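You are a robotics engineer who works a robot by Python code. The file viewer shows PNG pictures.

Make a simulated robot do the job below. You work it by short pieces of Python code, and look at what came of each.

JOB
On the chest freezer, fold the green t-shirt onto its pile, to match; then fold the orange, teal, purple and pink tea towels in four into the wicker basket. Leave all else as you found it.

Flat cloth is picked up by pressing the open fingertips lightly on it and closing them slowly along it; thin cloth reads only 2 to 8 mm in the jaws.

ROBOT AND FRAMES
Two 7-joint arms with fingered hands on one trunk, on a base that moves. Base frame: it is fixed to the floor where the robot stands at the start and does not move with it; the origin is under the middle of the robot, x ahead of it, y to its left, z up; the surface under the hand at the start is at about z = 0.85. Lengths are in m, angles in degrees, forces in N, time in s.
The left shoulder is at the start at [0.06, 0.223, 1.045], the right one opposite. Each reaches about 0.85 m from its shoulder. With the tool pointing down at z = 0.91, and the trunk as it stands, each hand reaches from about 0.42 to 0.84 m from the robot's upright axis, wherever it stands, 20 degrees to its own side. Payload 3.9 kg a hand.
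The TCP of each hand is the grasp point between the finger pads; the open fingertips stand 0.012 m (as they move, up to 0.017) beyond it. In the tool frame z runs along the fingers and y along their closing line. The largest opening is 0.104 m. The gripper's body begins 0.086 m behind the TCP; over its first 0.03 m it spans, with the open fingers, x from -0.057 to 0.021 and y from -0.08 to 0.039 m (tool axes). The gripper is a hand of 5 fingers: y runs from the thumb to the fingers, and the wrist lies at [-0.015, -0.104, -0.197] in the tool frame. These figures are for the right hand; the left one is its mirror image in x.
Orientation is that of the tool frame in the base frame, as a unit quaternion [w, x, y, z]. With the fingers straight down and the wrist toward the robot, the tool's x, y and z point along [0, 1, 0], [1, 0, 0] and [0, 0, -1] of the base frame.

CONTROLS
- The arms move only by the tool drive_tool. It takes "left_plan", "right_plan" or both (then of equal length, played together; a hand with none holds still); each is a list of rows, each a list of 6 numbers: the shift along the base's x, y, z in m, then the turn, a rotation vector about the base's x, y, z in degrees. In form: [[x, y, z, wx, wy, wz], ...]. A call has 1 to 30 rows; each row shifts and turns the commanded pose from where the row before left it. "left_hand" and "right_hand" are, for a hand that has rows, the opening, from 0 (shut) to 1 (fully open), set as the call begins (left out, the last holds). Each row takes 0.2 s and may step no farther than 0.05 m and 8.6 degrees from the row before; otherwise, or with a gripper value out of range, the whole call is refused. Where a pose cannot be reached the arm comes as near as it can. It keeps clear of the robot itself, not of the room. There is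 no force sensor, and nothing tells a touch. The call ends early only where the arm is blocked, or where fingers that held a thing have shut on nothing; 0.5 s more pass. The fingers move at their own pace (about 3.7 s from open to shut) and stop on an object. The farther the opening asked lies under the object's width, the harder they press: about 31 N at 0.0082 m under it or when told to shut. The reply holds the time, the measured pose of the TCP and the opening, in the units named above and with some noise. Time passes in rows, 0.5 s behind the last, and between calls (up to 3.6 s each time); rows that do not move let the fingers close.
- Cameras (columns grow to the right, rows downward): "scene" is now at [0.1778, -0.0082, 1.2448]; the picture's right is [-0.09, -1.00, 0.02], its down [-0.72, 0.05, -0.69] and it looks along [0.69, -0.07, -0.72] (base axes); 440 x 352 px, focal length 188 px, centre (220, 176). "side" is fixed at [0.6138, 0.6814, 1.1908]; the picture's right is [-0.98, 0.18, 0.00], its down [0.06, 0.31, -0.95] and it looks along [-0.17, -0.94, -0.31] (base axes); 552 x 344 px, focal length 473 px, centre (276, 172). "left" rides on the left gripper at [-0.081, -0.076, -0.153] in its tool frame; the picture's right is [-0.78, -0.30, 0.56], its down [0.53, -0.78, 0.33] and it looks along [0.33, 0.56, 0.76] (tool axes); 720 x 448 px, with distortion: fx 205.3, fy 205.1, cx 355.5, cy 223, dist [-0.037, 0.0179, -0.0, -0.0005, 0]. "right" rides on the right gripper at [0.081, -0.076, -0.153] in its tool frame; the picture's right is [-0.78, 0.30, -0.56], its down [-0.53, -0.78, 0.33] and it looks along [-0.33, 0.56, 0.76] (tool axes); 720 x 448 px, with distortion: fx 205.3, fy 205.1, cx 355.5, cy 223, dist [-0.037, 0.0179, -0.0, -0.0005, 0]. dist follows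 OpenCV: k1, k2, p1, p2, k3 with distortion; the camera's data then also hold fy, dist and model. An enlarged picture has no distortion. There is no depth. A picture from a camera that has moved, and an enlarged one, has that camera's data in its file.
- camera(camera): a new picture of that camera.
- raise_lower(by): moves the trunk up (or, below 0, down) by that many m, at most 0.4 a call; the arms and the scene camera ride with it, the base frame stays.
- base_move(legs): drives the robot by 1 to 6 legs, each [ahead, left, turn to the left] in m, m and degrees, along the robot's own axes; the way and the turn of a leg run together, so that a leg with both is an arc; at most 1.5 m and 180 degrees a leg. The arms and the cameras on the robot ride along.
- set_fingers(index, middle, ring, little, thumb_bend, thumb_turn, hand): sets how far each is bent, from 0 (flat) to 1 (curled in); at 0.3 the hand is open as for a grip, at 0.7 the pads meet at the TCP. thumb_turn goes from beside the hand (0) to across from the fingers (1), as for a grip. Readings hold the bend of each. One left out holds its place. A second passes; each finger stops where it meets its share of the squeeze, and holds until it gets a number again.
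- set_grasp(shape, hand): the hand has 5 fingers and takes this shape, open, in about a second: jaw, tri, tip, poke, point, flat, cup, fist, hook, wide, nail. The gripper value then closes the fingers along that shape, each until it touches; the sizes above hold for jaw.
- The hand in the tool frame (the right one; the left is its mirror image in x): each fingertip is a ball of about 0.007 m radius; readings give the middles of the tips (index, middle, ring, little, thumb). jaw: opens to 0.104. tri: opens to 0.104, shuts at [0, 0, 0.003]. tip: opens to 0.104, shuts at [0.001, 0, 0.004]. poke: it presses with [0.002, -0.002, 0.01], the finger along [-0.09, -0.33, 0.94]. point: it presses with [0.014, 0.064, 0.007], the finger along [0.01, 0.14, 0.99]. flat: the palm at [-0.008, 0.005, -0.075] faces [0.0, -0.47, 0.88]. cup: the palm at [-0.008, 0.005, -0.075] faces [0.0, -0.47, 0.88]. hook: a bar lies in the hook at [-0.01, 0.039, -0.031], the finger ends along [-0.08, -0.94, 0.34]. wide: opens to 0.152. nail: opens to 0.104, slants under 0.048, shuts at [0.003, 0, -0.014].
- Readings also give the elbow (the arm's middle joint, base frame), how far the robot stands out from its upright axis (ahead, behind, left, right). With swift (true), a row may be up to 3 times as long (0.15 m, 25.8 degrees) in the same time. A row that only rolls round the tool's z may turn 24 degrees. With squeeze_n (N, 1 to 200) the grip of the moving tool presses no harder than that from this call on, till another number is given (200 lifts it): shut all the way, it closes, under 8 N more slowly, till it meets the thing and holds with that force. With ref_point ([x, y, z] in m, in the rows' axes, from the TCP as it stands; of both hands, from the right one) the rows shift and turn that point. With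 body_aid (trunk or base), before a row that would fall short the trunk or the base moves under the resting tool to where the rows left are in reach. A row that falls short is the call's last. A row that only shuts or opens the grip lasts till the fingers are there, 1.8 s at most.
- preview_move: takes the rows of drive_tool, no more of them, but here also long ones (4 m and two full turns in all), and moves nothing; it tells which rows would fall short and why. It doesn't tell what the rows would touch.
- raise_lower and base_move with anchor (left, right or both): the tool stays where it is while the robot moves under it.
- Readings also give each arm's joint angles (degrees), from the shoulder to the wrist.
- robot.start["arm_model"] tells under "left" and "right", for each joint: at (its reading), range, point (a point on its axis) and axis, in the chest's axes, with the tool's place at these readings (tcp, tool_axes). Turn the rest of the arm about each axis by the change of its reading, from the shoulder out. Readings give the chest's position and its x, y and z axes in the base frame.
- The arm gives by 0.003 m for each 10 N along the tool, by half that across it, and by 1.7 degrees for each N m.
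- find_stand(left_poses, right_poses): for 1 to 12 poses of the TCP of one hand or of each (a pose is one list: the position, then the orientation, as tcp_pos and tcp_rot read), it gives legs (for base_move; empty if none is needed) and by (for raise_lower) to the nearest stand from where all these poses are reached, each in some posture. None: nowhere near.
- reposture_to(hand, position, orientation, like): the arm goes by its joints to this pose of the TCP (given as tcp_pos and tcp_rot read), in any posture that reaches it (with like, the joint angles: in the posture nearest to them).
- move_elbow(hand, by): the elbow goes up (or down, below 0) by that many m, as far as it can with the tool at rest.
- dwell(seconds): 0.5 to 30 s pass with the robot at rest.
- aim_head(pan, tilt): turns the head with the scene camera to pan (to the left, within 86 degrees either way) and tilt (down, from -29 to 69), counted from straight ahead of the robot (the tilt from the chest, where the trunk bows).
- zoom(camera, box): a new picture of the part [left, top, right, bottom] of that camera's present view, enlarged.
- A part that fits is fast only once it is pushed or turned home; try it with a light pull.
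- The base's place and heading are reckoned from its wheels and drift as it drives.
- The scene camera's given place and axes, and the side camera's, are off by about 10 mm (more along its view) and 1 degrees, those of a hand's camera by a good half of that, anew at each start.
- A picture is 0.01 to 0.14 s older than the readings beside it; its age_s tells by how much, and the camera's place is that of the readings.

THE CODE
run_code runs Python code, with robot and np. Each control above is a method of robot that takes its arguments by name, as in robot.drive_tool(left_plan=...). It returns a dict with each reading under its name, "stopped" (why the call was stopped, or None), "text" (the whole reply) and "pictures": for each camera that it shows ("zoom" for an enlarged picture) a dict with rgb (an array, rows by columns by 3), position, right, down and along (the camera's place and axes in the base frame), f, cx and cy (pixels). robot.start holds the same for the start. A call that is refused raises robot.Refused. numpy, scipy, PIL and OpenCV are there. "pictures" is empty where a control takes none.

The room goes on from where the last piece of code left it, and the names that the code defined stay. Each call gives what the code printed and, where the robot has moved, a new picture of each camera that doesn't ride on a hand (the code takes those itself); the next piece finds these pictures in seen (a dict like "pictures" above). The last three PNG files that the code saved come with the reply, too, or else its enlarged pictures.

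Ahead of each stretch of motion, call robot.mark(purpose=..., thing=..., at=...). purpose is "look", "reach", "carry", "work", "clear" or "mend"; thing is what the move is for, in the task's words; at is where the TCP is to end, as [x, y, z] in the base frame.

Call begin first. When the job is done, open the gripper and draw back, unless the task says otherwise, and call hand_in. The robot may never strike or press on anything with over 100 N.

Request:
begin()

```text
The code runs in /workdir/runs/start0.
t: 0.0
left_tcp_pos: [0.4551, 0.2475, 0.9885]
left_tcp_rot: [0.0, 0.707, 0.707, 0.0]
left_gripper_width: 0.1038
left_shape: jaw
left_bend: [0.3, 0.3, 0.3, 0.3, 0.3, 0.97]
left_fingertips: [[-0.0064, 0.0579, 0.0037], [0.0106, 0.0591, 0.0036], [0.0279, 0.0604, -0.0003], [0.043, 0.0574, -0.0193], [-0.0003, -0.0588, 0.003]]
left_joint angles: [97.5, 61.8, -56.1, 125.6, 74.3, -98.4, 57.3]
left_elbow: [0.23, 0.504, 1.049]
right_tcp_pos: [0.479, -0.1417, 0.9938]
right_tcp_rot: [-0.001, 0.707, 0.707, -0.001]
right_gripper_width: 0.1038
right_shape: jaw
right_bend: [0.3, 0.3, 0.3, 0.3, 0.3, 0.97]
right_fingertips: [[0.0062, 0.0582, 0.0028], [-0.0105, 0.0592, 0.0041], [-0.0283, 0.0586, 0.0001], [-0.0425, 0.0571, -0.0193], [0.0001, -0.0591, 0.0018]]
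right_joint angles: [110.7, 43.9, -72.7, 119.6, -107.1, 97.7, -108.3]
right_elbow: [0.304, -0.436, 1.097]
trunk travel left (down, up): [-0.17, 0.221]
robot x, y, heading: [-0.0015, -0.0002, 0.0]
stands out: [0.56, 0.42, 0.58, 0.51]
chest position: [0.0223, 0.0005, 1.0514]
chest axes: [[0.9844, -0.0001, -0.1758], [0.0, 1.0, -0.0005], [0.1758, 0.0005, 0.9844]]
head pan, tilt: [-5.0, 36.4]
at 0 s; pictures: scene, side
```

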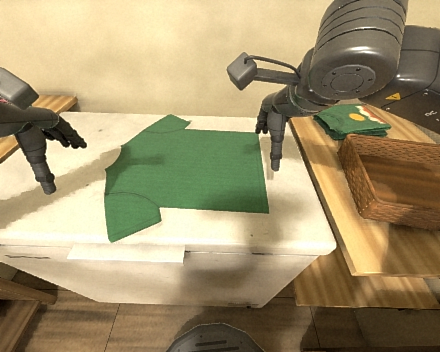

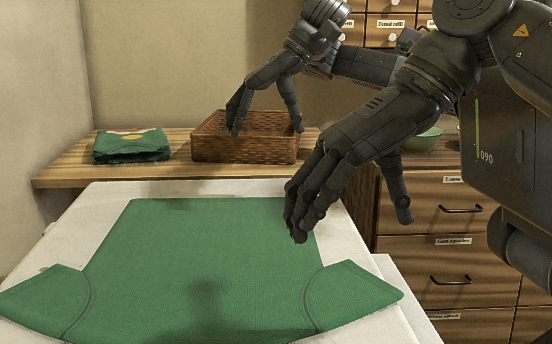

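```python
from PIL import Image
import cv2, json
print(robot.start.keys())
print(robot.start['arm_model'])
for k,v in robot.start['pictures'].items(): print(k,{a:b for a,b in v.items() if a!='rgb'})
def save(p,name,s=1):
    im=Image.fromarray(np.asarray(p['rgb']).astype(np.uint8))
    if s!=1: im=im.resize((int(im.width*s),int(im.height*s)),Image.LANCZOS)
    im.save(name)
z1=robot.zoom(camera='side',box=[70,105,200,185]);save(z1['pictures']['zoom'],'a.png')
z2=robot.zoom(camera='scene',box=[300,85,410,165]);save(z2['pictures']['zoom'],'b.png')
z3=robot.zoom(camera='scene',box=[0,70,340,280]);save(z3['pictures']['zoom'],'c.png')
print(z1['text'])
```

```text
dict_keys(['stopped', 'text', 't', 'left_tcp_pos', 'left_tcp_rot', 'left_gripper_width', 'left_shape', 'left_bend', 'left_fingertips', 'left_joint angles', 'left_elbow', 'right_tcp_pos', 'right_tcp_rot', 'right_gripper_width', 'right_shape', 'right_bend', 'right_fingertips', 'right_joint angles', 'right_elbow', 'trunk travel left (down, up)', 'robot x, y, heading', 'stands out', 'chest position', 'chest axes', 'head pan, tilt', 'pictures', 'arm_model'])
{'left': {'at': [97.48, 61.75, -56.09, 125.64, 74.31, -98.45, 57.31], 'range': [[-66.0, 170.0], [-23.0, 147.0], [-147.0, 147.0], [2.0, 144.0], [-164.0, 164.0], [-115.0, 115.0], [-172.0, 172.0]], 'point': [[0.0381, 0.153, 0.0005], [0.0381, 0.2225, 0.0005], [0.0842, 0.3091, 0.0067], [0.2048, 0.5033, 0.0341], [0.2448, 0.4324, 0.0902], [0.2974, 0.2612, 0.1911], [0.3377, 0.2613, 0.1538]], 'axis': [[0.0001, -1.0, -0.0005], [-0.1318, -0.0005, 0.9913], [-0.4691, -0.8809, -0.0628], [0.5966, -0.2636, -0.758], [-0.2559, 0.8327, -0.491], [-0.5709, -0.54, -0.6184], [-0.734, -0.0016, 0.6791]], 'slides': [False, False, False, False, False, False, False], 'tcp': [0.4352, 0.2465, 0.0155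], 'tool_axes': [[-0.0011, 1.0, 0.0012], [0.9841, 0.0008, 0.1775], [0.1775, 0.0014, -0.9841]]}, 'right': {'at': [110.69, 43.89, -72.73, 119.58, -107.1, 97.7, -108.3], 'range': [[-66.0, 170.0], [-23.0, 147.0], [-147.0, 147.0], [2.0, 144.0], [-164.0, 164.0], [-115.0, 115.0], [-172.0, 172.0]], 'point': [[0.0381, -0.154, 0.0003], [0.0381, -0.2236, 0.0003], [0.1043, -0.2917, 0.0254], [0.2691, -0.4369, 0.0942], [0.2969, -0.3512, 0.1347], [0.3204, -0.1578, 0.2005], [0.3607, -0.1578, 0.1631]], 'axis': [[0.0001, -1.0, -0.0005], [0.355, 0.0005, -0.9349], [0.6738, -0.6934, 0.2555], [-0.5314, -0.2144, 0.8196], [0.114, 0.9405, 0.32], [-0.6461, 0.3148, -0.6953], [0.7326, 0.0003, -0.6807]], 'slides': [False, False, False, False, False, False, False], 'tcp': [0.4578, -0.1427, 0.0246], 'tool_axes': [[0.0003, 1.0, 0.0008], [0.9845, -0.0005, 0.1754], [0.1754, 0.0008, -0.9845]]}}
scene {'position': array([ 0.1778, -0.0082,  1.2448]), 'right': array([-0.0866, -0.9961,  0.0159]), 'down': array([-0.7233,  0.0518, -0.6886]), 'along': array([ 0.6851, -0.0712, -0.725 ]), 'f': 188.5, 'cx': 220.0, 'cy': 176.0, 'age_s': 0.044}
right {'position': array([ 0.4022, -0.0597,  1.1484]), 'right': array([ 0.2982, -0.7757,  0.5562]), 'down': array([-0.7775, -0.5354, -0.33  ]), 'along': array([ 0.5538, -0.334 , -0.7627]), 'f': 205.3, 'cx': 355.5, 'cy': 223.0, 'fy': 205.1, 'dist': array([-0.037 ,  0.0179, -0.    , -0.0005,  0.    ]), 'model': 'radial', 'age_s': 0.025}
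left {'position': array([0.3781, 0.1666, 1.1417]), 'right': array([-0.2949, -0.7767, -0.5567]), 'down': array([-0.7781,  0.5334, -0.3318]), 'along': array([ 0.5545,  0.3353, -0.7616]), 'f': 205.3, 'cx': 355.5, 'cy': 223.0, 'fy': 205.1, 'dist': array([-0.037 ,  0.0179, -0.    , -0.0005,  0.    ]), 'model': 'radial', 'age_s': 0.019}
side {'position': array([0.6138, 0.6814, 1.1908]), 'right': array([-0.9838,  0.179 ,  0.    ]), 'down': array([ 0.0556,  0.3057, -0.9505]), 'along': array([-0.1701, -0.9351, -0.3107]), 'f': 472.6, 'cx': 276.0, 'cy': 172.0, 'age_s': 0.019}
4.25 times; it has an f, cx and cy of its own
at 0 s; pictures: a.png, b.png, c.png
```

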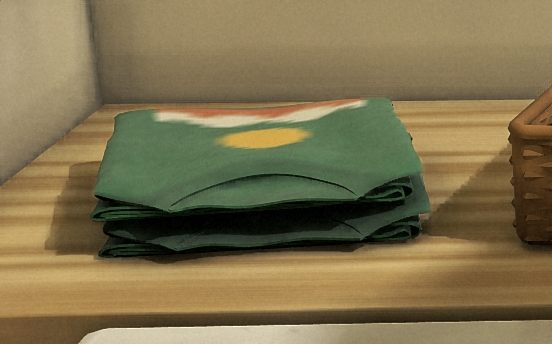

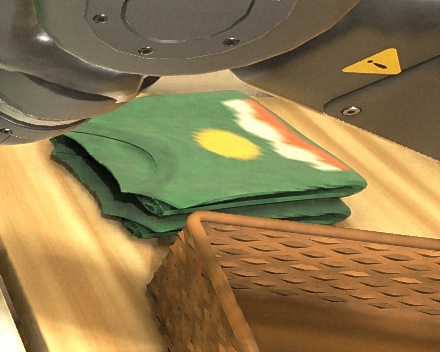

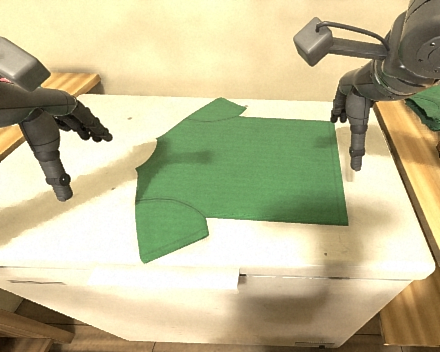

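```python
for c in ['left','right']:
    save(robot.start['pictures'][c],c+'.png',1.6)
save(robot.start['pictures']['scene'],'s.png',2.5)
```

```text
at 0 s; pictures: left.png, right.png, s.png
```

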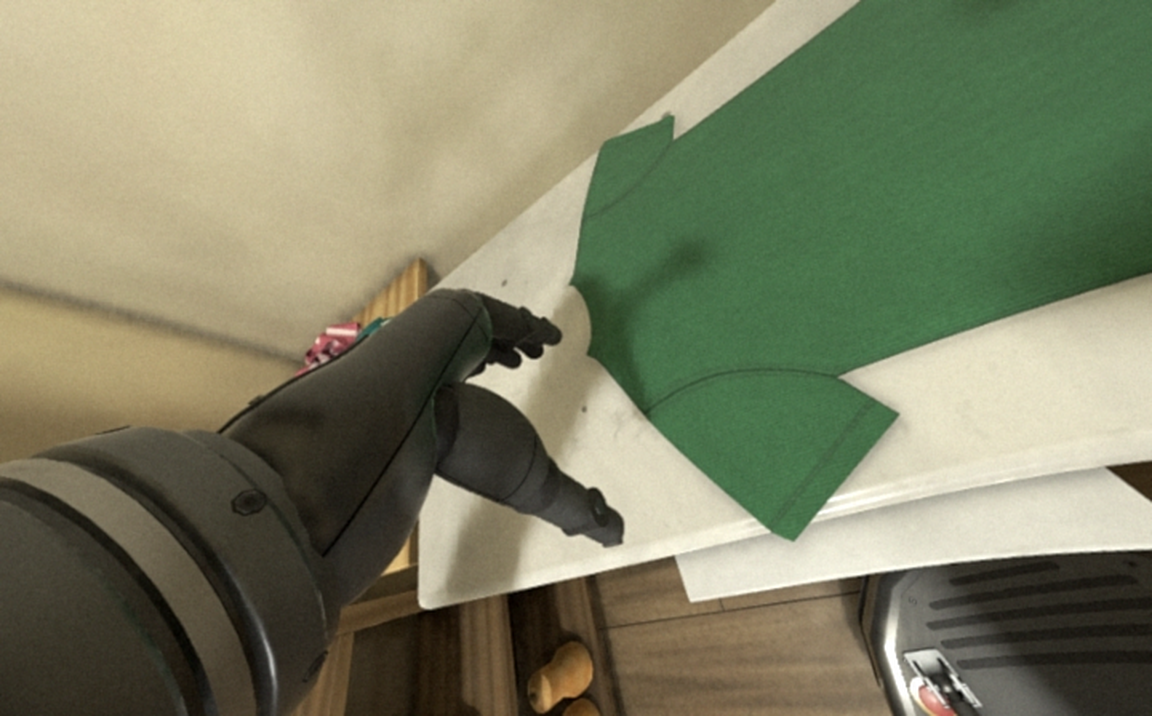

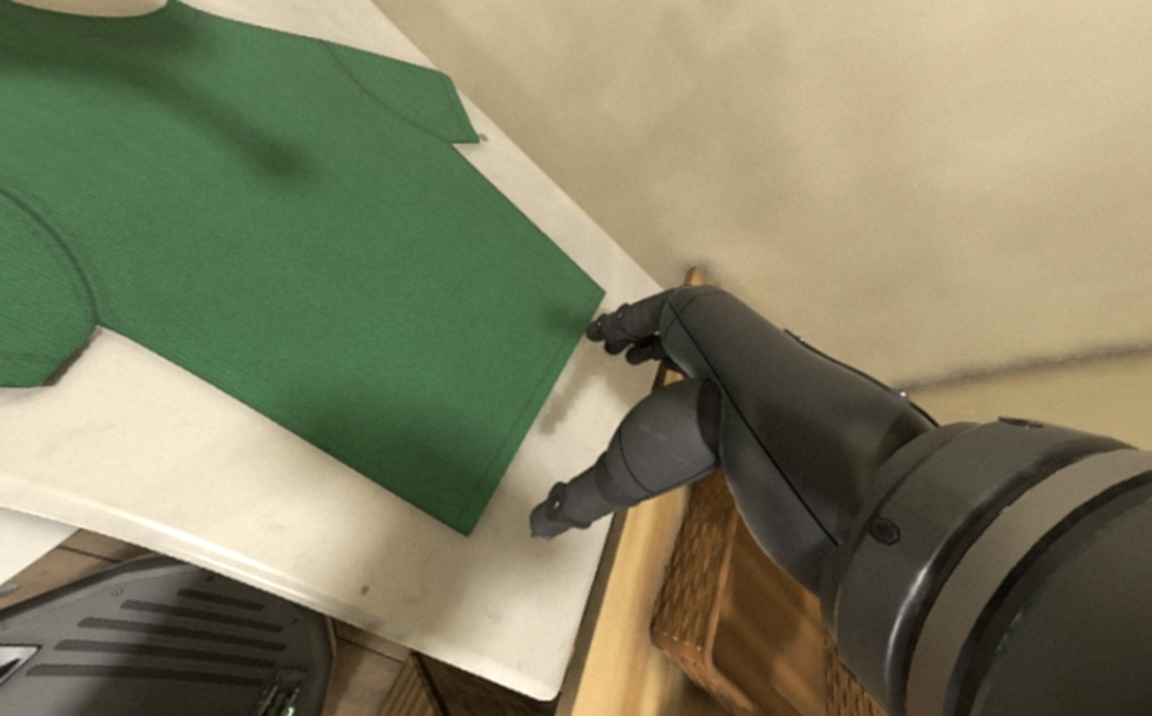

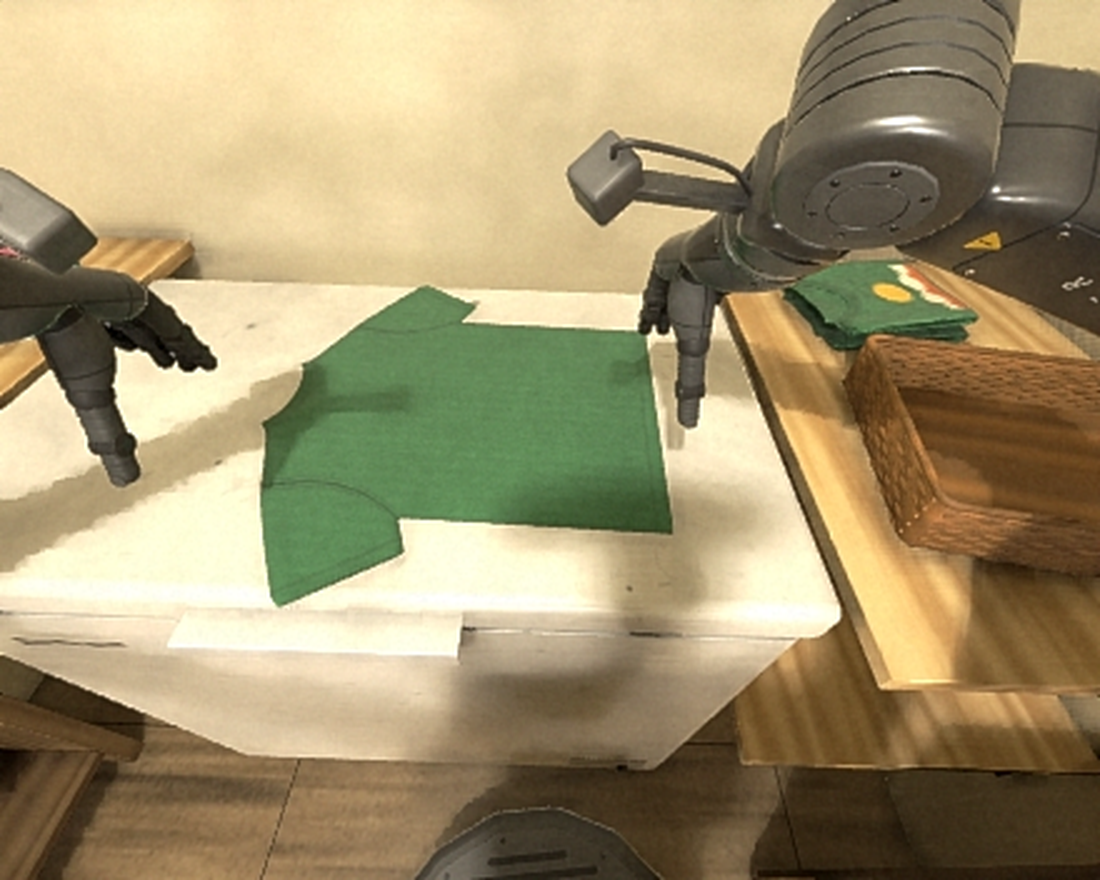

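```python
robot.mark(purpose='look',thing='tea towels',at=[0.4551,0.2475,0.9885])
r=robot.aim_head(pan=50,tilt=30)
print(r['text'])
P_left=r['pictures']['scene']
save(P_left,'s.png',2.5)
```

```text
t: 1.6
left_tcp_pos: [0.4551, 0.2471, 0.9883]
left_tcp_rot: [-0.001, 0.707, 0.707, -0.001]
left_gripper_width: 0.1038
left_shape: jaw
left_bend: [0.3, 0.3, 0.3, 0.3, 0.3, 0.97]
left_fingertips: [[-0.0064, 0.0579, 0.0037], [0.0106, 0.0591, 0.0036], [0.0279, 0.0604, -0.0003], [0.043, 0.0574, -0.0193], [-0.0003, -0.0588, 0.003]]
left_joint angles: [97.5, 61.7, -56.1, 125.6, 74.3, -98.5, 57.4]
left_elbow: [0.23, 0.504, 1.049]
right_tcp_pos: [0.479, -0.1416, 0.9937]
right_tcp_rot: [-0.001, 0.707, 0.707, -0.001]
right_gripper_width: 0.1038
right_shape: jaw
right_bend: [0.3, 0.3, 0.3, 0.3, 0.3, 0.97]
right_fingertips: [[0.0062, 0.0582, 0.0028], [-0.0105, 0.0592, 0.0041], [-0.0283, 0.0586, 0.0001], [-0.0425, 0.0571, -0.0193], [0.0001, -0.0591, 0.0018]]
right_joint angles: [110.7, 43.9, -72.7, 119.5, -107.1, 97.7, -108.3]
right_elbow: [0.304, -0.436, 1.097]
trunk travel left (down, up): [-0.17, 0.221]
robot x, y, heading: [-0.0015, -0.0002, 0.0]
stands out: [0.56, 0.42, 0.58, 0.51]
chest position: [0.0223, 0.0006, 1.0514]
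chest axes: [[0.9844, -0.0001, -0.1758], [0.0, 1.0, -0.0005], [0.1758, 0.0005, 0.9844]]
head pan, tilt: [49.9, 30.0]
Traceback (most recent call last):
  File "code3", line 5, in <module>
    P_left=r['pictures']['scene']
           ~~~~~~~~~~~~~^^^^^^^^^
KeyError: 'scene'
at 2 s; pictures: scene, side
```

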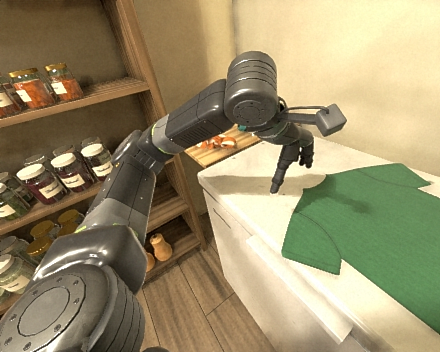

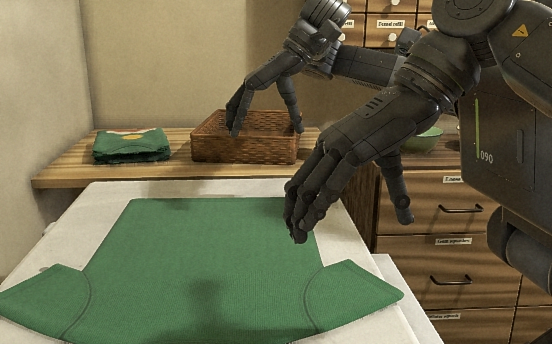

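```python
P_left=seen['scene']
save(P_left,'s.png',2.5)
z=robot.zoom(camera='scene',box=[170,100,290,196]);save(z['pictures']['zoom'],'a.png',2)
z=robot.zoom(camera='left',box=[160,150,300,260]);save(z['pictures']['zoom'],'b.png',1.3)
```

```text
at 2 s; pictures: s.png, a.png, b.png
```

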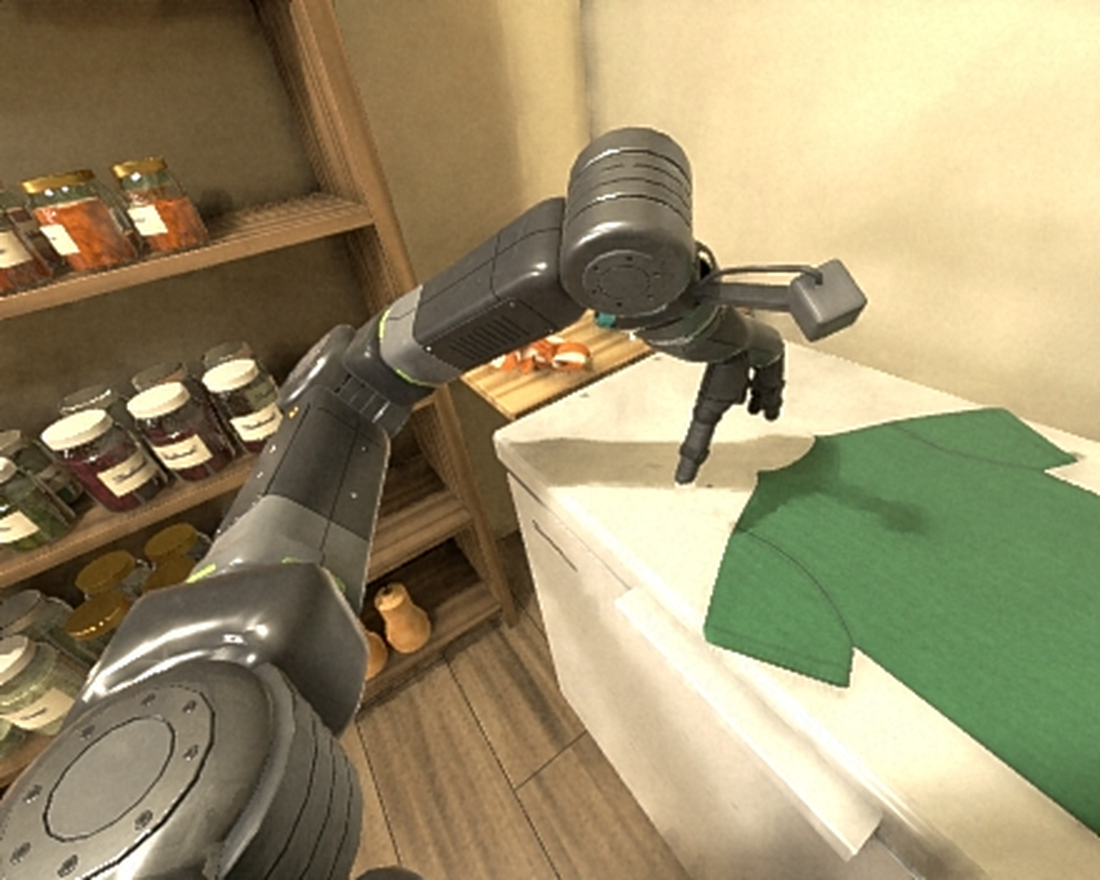

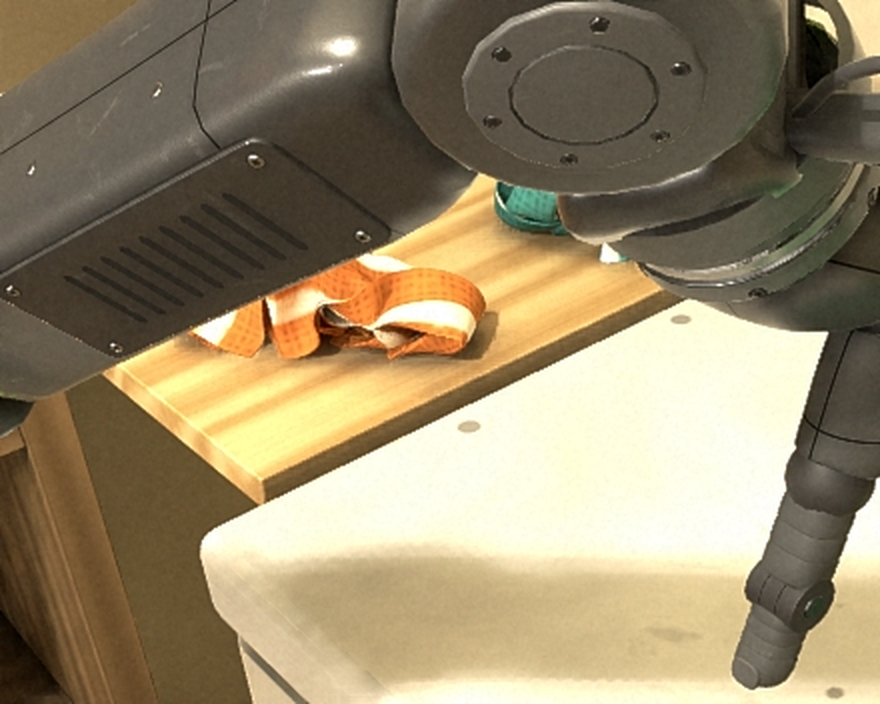

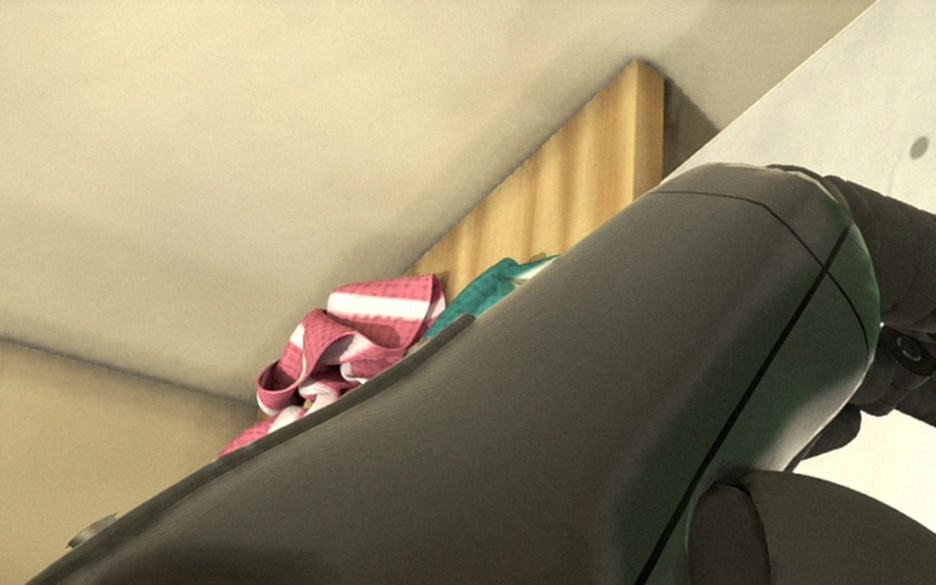

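```python
import time
from scipy.spatial.transform import Rotation as Rot
def ray(p,u,v):
    fx=p['f'];fy=p.get('fy',fx)
    if 'dist' in p and p['dist'] is not None and np.any(p['dist']):
        K=np.array([[fx,0,p['cx']],[0,fy,p['cy']],[0,0,1]])
        x,y=cv2.undistortPointsIter(np.array([[[u,v]]],float),K,np.array(p['dist']),None,None,(3,100,1e-9))[0,0]
    else: x=(u-p['cx'])/fx;y=(v-p['cy'])/fy
    d=np.array(p['along'])+x*np.array(p['right'])+y*np.array(p['down'])
    return d/np.linalg.norm(d)
def onz(p,u,v,z=0.85):
    d=ray(p,u,v);o=np.array(p['position']);return o+d*(z-o[2])/d[2]
def proj(p,X):
    X=np.asarray(X,float);d=X-np.array(p['position'])
    zc=d@p['along'];x=(d@p['right'])/zc;y=(d@p['down'])/zc
    if 'dist' in p and p['dist'] is not None:
        k1,k2,p1,p2,k3=p['dist'];r2=x*x+y*y;k=1+k1*r2+k2*r2**2+k3*r2**3
        x,y=x*k+2*p1*x*y+p2*(r2+2*x*x),y*k+p1*(r2+2*y*y)+2*p2*x*y
    return np.stack([p['cx']+p['f']*x,p['cy']+p.get('fy',p['f'])*y],-1)
def tri(obs):
    A=np.zeros((3,3));b=np.zeros(3)
    for p,u,v in obs:
        d=ray(p,u,v);M=np.eye(3)-np.outer(d,d);A+=M;b+=M@np.array(p['position'])
    X=np.linalg.solve(A,b)
    return X,[np.round(proj(p,X)-[u,v],1).tolist() for p,u,v in obs]
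np.set_printoptions(precision=4,suppress=True,linewidth=160)
S=robot.start['pictures']
sc,sd,lf,rt=S['scene'],S['side'],S['left'],S['right']
pts={'hem near':[(sc,672/2.5,533/2.5),(rt,470/1.6,535/1.6)],
'hem far':[(sc,646/2.5,333/2.5),(rt,606/1.6,292/1.6),(sd,131,199)],
'pit near':[(sc,399/2.5,518/2.5),(rt,99/1.6,325/1.6),(lf,838/1.6,376/1.6),(sd,324,266)],
'pit far':[(sc,461/2.5,322/2.5),(rt,452/1.6,144/1.6),(lf,674/1.6,140/1.6),(sd,83,271)],
'cuff far low':[(sc,476/2.5,304/2.5),(rt,480/1.6,142/1.6),(lf,674/1.6,116/1.6),(sd,55,264)],
'cuff far top':[(sc,428/2.5,286/2.5),(rt,450/1.6,74/1.6),(lf,603/1.6,143/1.6)],
'cuff near low':[(sc,403/2.5,551/2.5),(rt,50/1.6,386/1.6),(lf,900/1.6,413/1.6),(sd,349,259)],
'cuff near top':[(sc,279/2.5,605/2.5),(lf,794/1.6,542/1.6),(sd,404,295)],
'neck near':[(sc,264/2.5,425/2.5),(lf,589/1.6,355/1.6)],
'neck far':[(sc,303/2.5,364/2.5),(lf,571/1.6,284/1.6),(rt,168/1.6,2/1.6)],
'sh near':[(sc,261/2.5,486/2.5),(lf,647/1.6,414/1.6)],
'sh far':[(sc,362/2.5,328/2.5),(lf,583/1.6,217/1.6),(rt,322/1.6,41/1.6)],
}
for k,o in pts.items():
    print(k,*tri(o),[onz(*a)[:2] for a in o])
```

```text
hem near [ 0.4116 -0.1561  0.8608] [[2.0, -0.4], [-3.4, -1.5]] [array([ 0.4174, -0.1551]), array([ 0.4119, -0.1649])]
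hem far [ 0.7373 -0.2014  0.8617] [[0.1, 0.6], [-0.4, -0.3], [-0.7, -1.1]] [array([ 0.7585, -0.2078]), array([ 0.751 , -0.2084]), array([ 0.7398, -0.2267])]
pit near [0.4415 0.1039 0.857 ] [[2.0, 2.9], [-8.7, -4.0], [-3.6, -1.8], [-1.5, -1.9]] [array([0.4552, 0.1118]), array([0.442 , 0.1018]), array([0.4394, 0.1007]), array([0.4372, 0.0976])]
pit far [0.7747 0.0589 0.8582] [[1.3, 2.6], [-1.2, -1.0], [-2.9, -1.9], [-0.7, -2.2]] [array([0.805 , 0.0657]), array([0.7854, 0.0595]), array([0.7753, 0.055 ]), array([0.7764, 0.0502])]
cuff far low [0.8142 0.0386 0.8606] [[1.0, 3.2], [0.1, -1.2], [-3.6, -2.9], [0.7, -1.3]] [array([0.8553, 0.0443]), array([0.8259, 0.0406]), array([0.8139, 0.034 ]), array([0.8206, 0.0219])]
cuff far top [0.8771 0.1186 0.8622] [[0.1, 2.1], [-0.3, 0.0], [-1.9, -3.6]] [array([0.917 , 0.1247]), array([0.8983, 0.1259]), array([0.8811, 0.1186])]
cuff near low [0.4041 0.0932 0.8585] [[3.0, 3.0], [-21.4, -3.0], [-4.4, -1.3], [-3.7, -1.7]] [array([0.4175, 0.1032]), array([0.4063, 0.0887]), array([0.4022, 0.0889]), array([0.395 , 0.0841])]
cuff near top [0.3612 0.193  0.859 ] [[1.2, 3.1], [-7.7, -2.3], [-1.7, -3.8]] [array([0.3728, 0.2022]), array([0.3565, 0.1881]), array([0.356 , 0.1886])]
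neck near [0.5472 0.2529 0.8965] [[-0.8, 0.7], [0.4, -1.6]] [array([0.5992, 0.2863]), array([0.5767, 0.2712])]
neck far [0.6738 0.2508 0.8677] [[1.5, 3.2], [-1.4, -2.7], [-5.8, -8.8]] [array([0.7153, 0.2726]), array([0.6841, 0.2558]), array([0.685 , 0.2608])]
sh near [0.4682 0.2291 0.8957] [[-0.1, 0.1], [0.1, -0.2]] [array([0.5065, 0.26  ]), array([0.4846, 0.241 ])]
sh far [0.7593 0.1973 0.8668] [[0.4, 1.9], [-1.0, -2.0], [-0.5, -2.2]] [array([0.7978, 0.2101]), array([0.7748, 0.1996]), array([0.7771, 0.2093])]
at 2 s; pictures: none, as the robot has not moved
```

```python
def Z(cam,box,name=None,s=1):
    p=robot.zoom(camera=cam,box=[int(b) for b in box])['pictures']['zoom']
    if name: save(p,name,s)
    return p
SIZES={'scene':(440,352),'side':(552,344),'left':(720,448),'right':(720,448)}
def hires(cam,k=3,box=None):
    """mosaic of zooms -> one pinhole picture with k times the pixels"""
    base=robot.camera(camera=cam)['pictures'][cam]
    W,H=SIZES[cam]
    if box is None: box=[0,0,W,H]
    f=base['f']*k
    x0,y0,x1,y1=box
    out=dict(position=base['position'],right=base['right'],down=base['down'],along=base['along'],f=f,cx=(base['cx']-x0)*k,cy=(base['cy']-y0)*k,cam=cam)
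    OW,OH=int((x1-x0)*k),int((y1-y0)*k)
    img=np.zeros((OH,OW,3),np.float32);wt=np.zeros((OH,OW),np.float32)
    uu,vv=np.meshgrid(np.arange(OW),np.arange(OH))
    D=np.array(out['along'])+((uu-out['cx'])/f)[...,None]*np.array(out['right'])+((vv-out['cy'])/f)[...,None]*np.array(out['down'])
    tw,th=W/k,H/k
    nx=int(np.ceil((x1-x0)/tw*1.04));ny=int(np.ceil((y1-y0)/th*1.04))
    for a in np.linspace(x0,max(x0,x1-tw),nx):
        for b in np.linspace(y0,max(y0,y1-th),ny):
            a_=min(a,W-tw);b_=min(b,H-th)
            p=Z(cam,[a_,b_,min(W,np.ceil(a_+tw)),min(H,np.ceil(b_+th))])
            zc=D@p['along'];mx=(p['cx']+p['f']*(D@p['right'])/zc).astype(np.float32);my=(p['cy']+p['f']*(D@p['down'])/zc).astype(np.float32)
            h,w=p['rgb'].shape[:2]
            m=np.clip(np.minimum(np.minimum(mx+1,w-mx),np.minimum(my+1,h-my)),0,20)
            img+=cv2.remap(np.asarray(p['rgb'],np.uint8),mx,my,cv2.INTER_LINEAR,borderMode=cv2.BORDER_REPLICATE)*m[...,None];wt+=m
    out['rgb']=(img/np.maximum(wt,1e-6)[...,None]).astype(np.uint8)
    return out
t0=time.time()
p=Z('side',[70,105,162,163],'a.png',2);print({a:b for a,b in p.items() if a!='rgb'},p['rgb'].shape)
Hside0=hires('side',3);save(Hside0,'b.png')
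Hsc1=hires('scene',3);save(Hsc1,'c.png')
print(time.time()-t0)
print(robot.camera(camera='side')['text'])
```

```text
{'position': array([0.6138, 0.6814, 1.1908]), 'right': array([-0.9838,  0.179 ,  0.    ]), 'down': array([ 0.0556,  0.3057, -0.9505]), 'along': array([-0.1701, -0.9351, -0.3107]), 'f': 2802.8, 'cx': 1225.0, 'cy': 397.4, 'age_s': 0.03} (344, 552, 3)
15.841769695281982
taken
at 2 s; pictures: a.png, b.png, c.png
```

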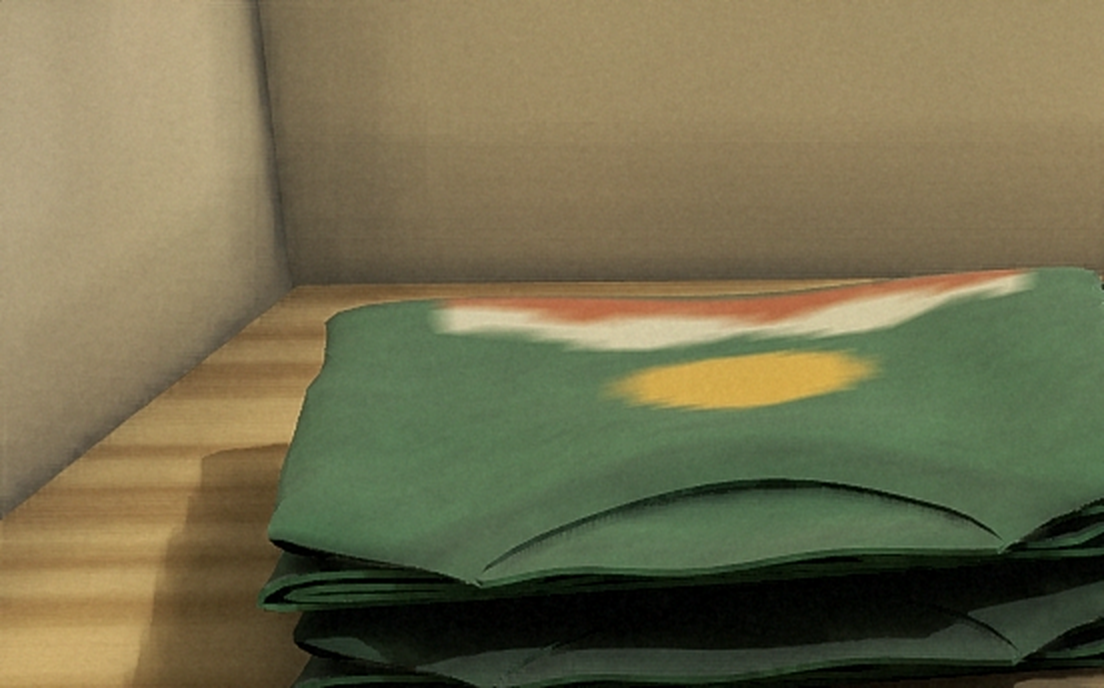

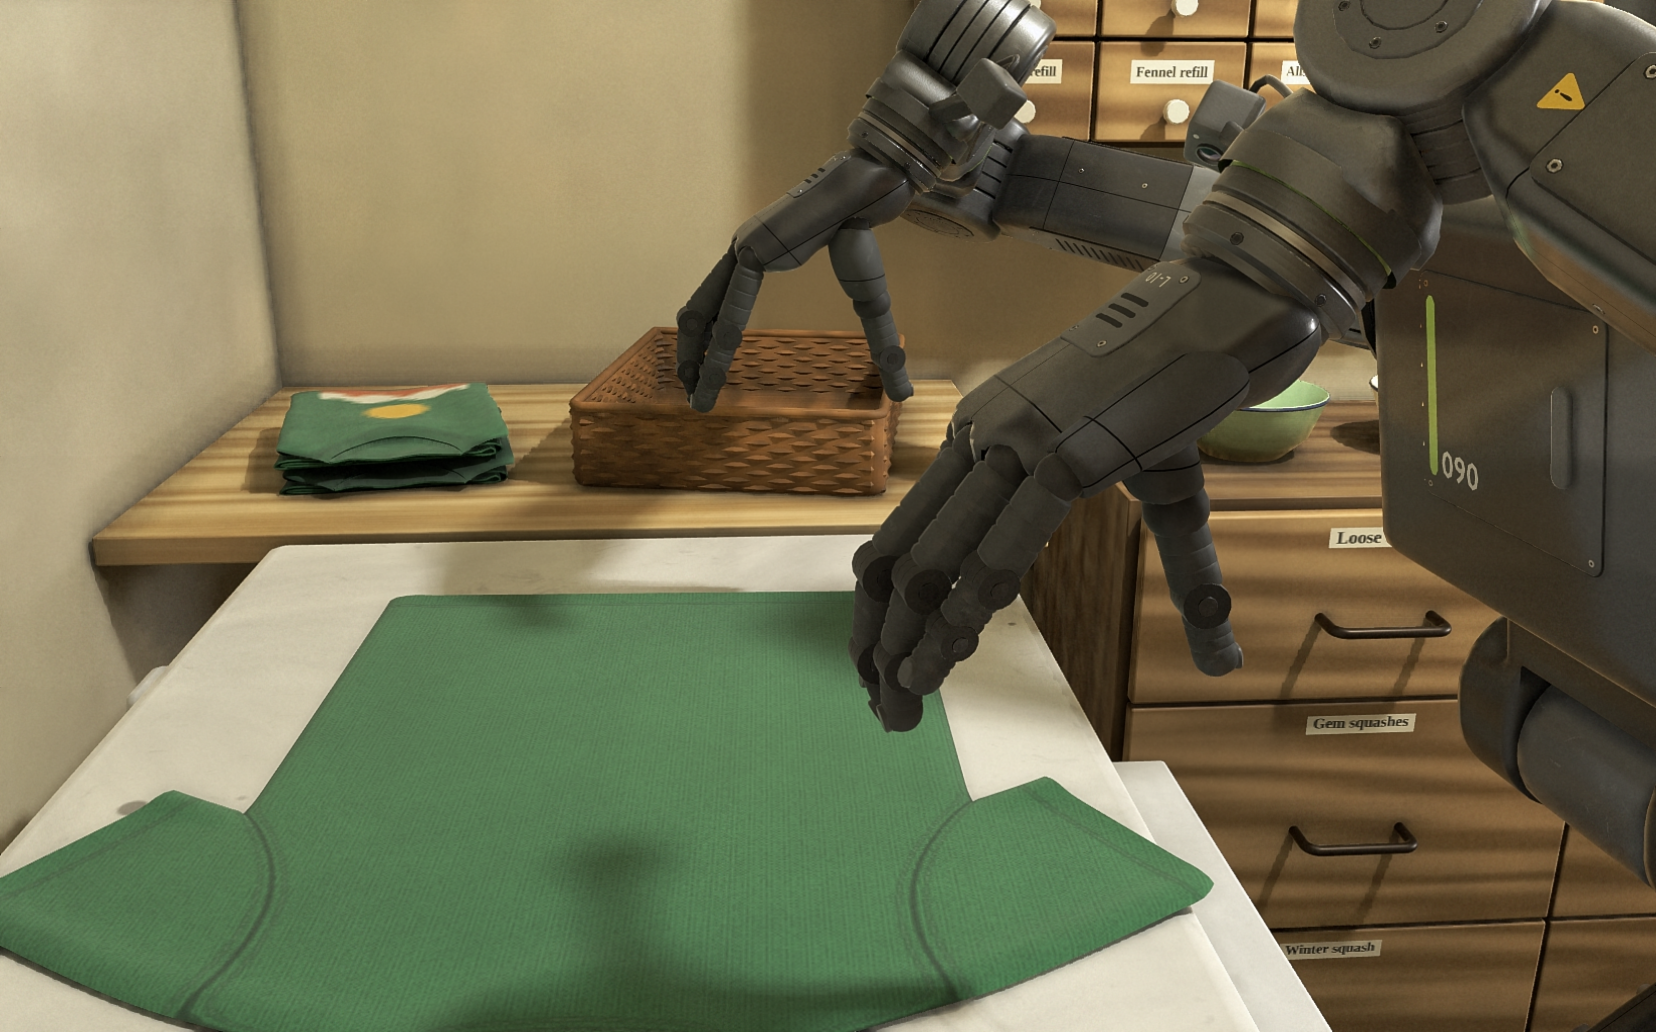

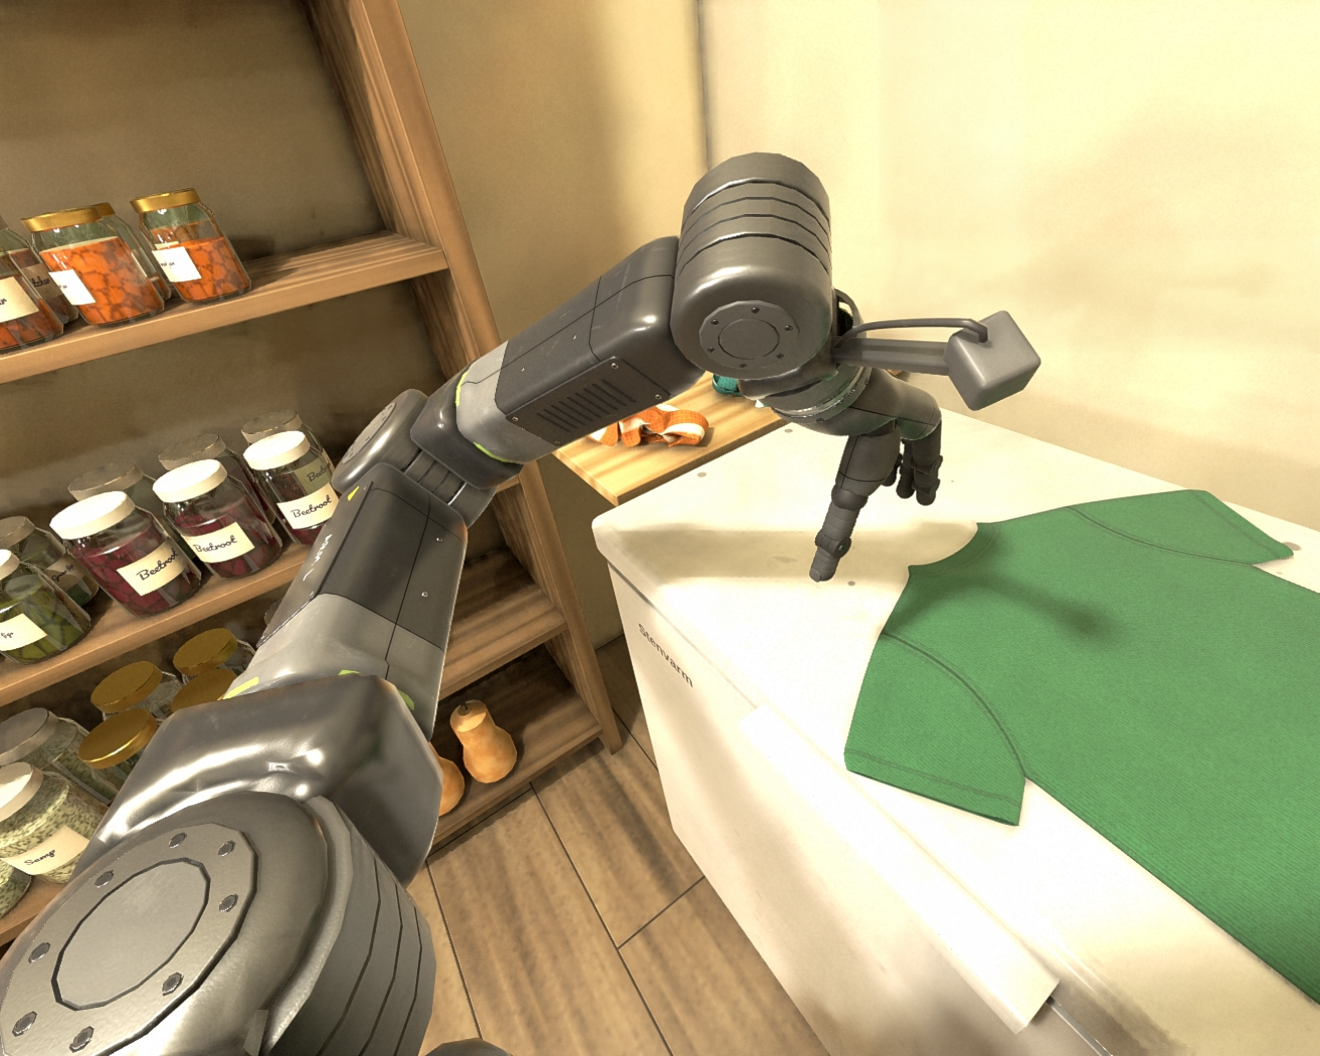

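```python
Hl0=hires('left',2);save(Hl0,'a.png')
Hr0=hires('right',2);save(Hr0,'b.png')
save(z2['pictures']['zoom'],'c.png',2.5)
```

```text
at 2 s; pictures: a.png, b.png, c.png
```

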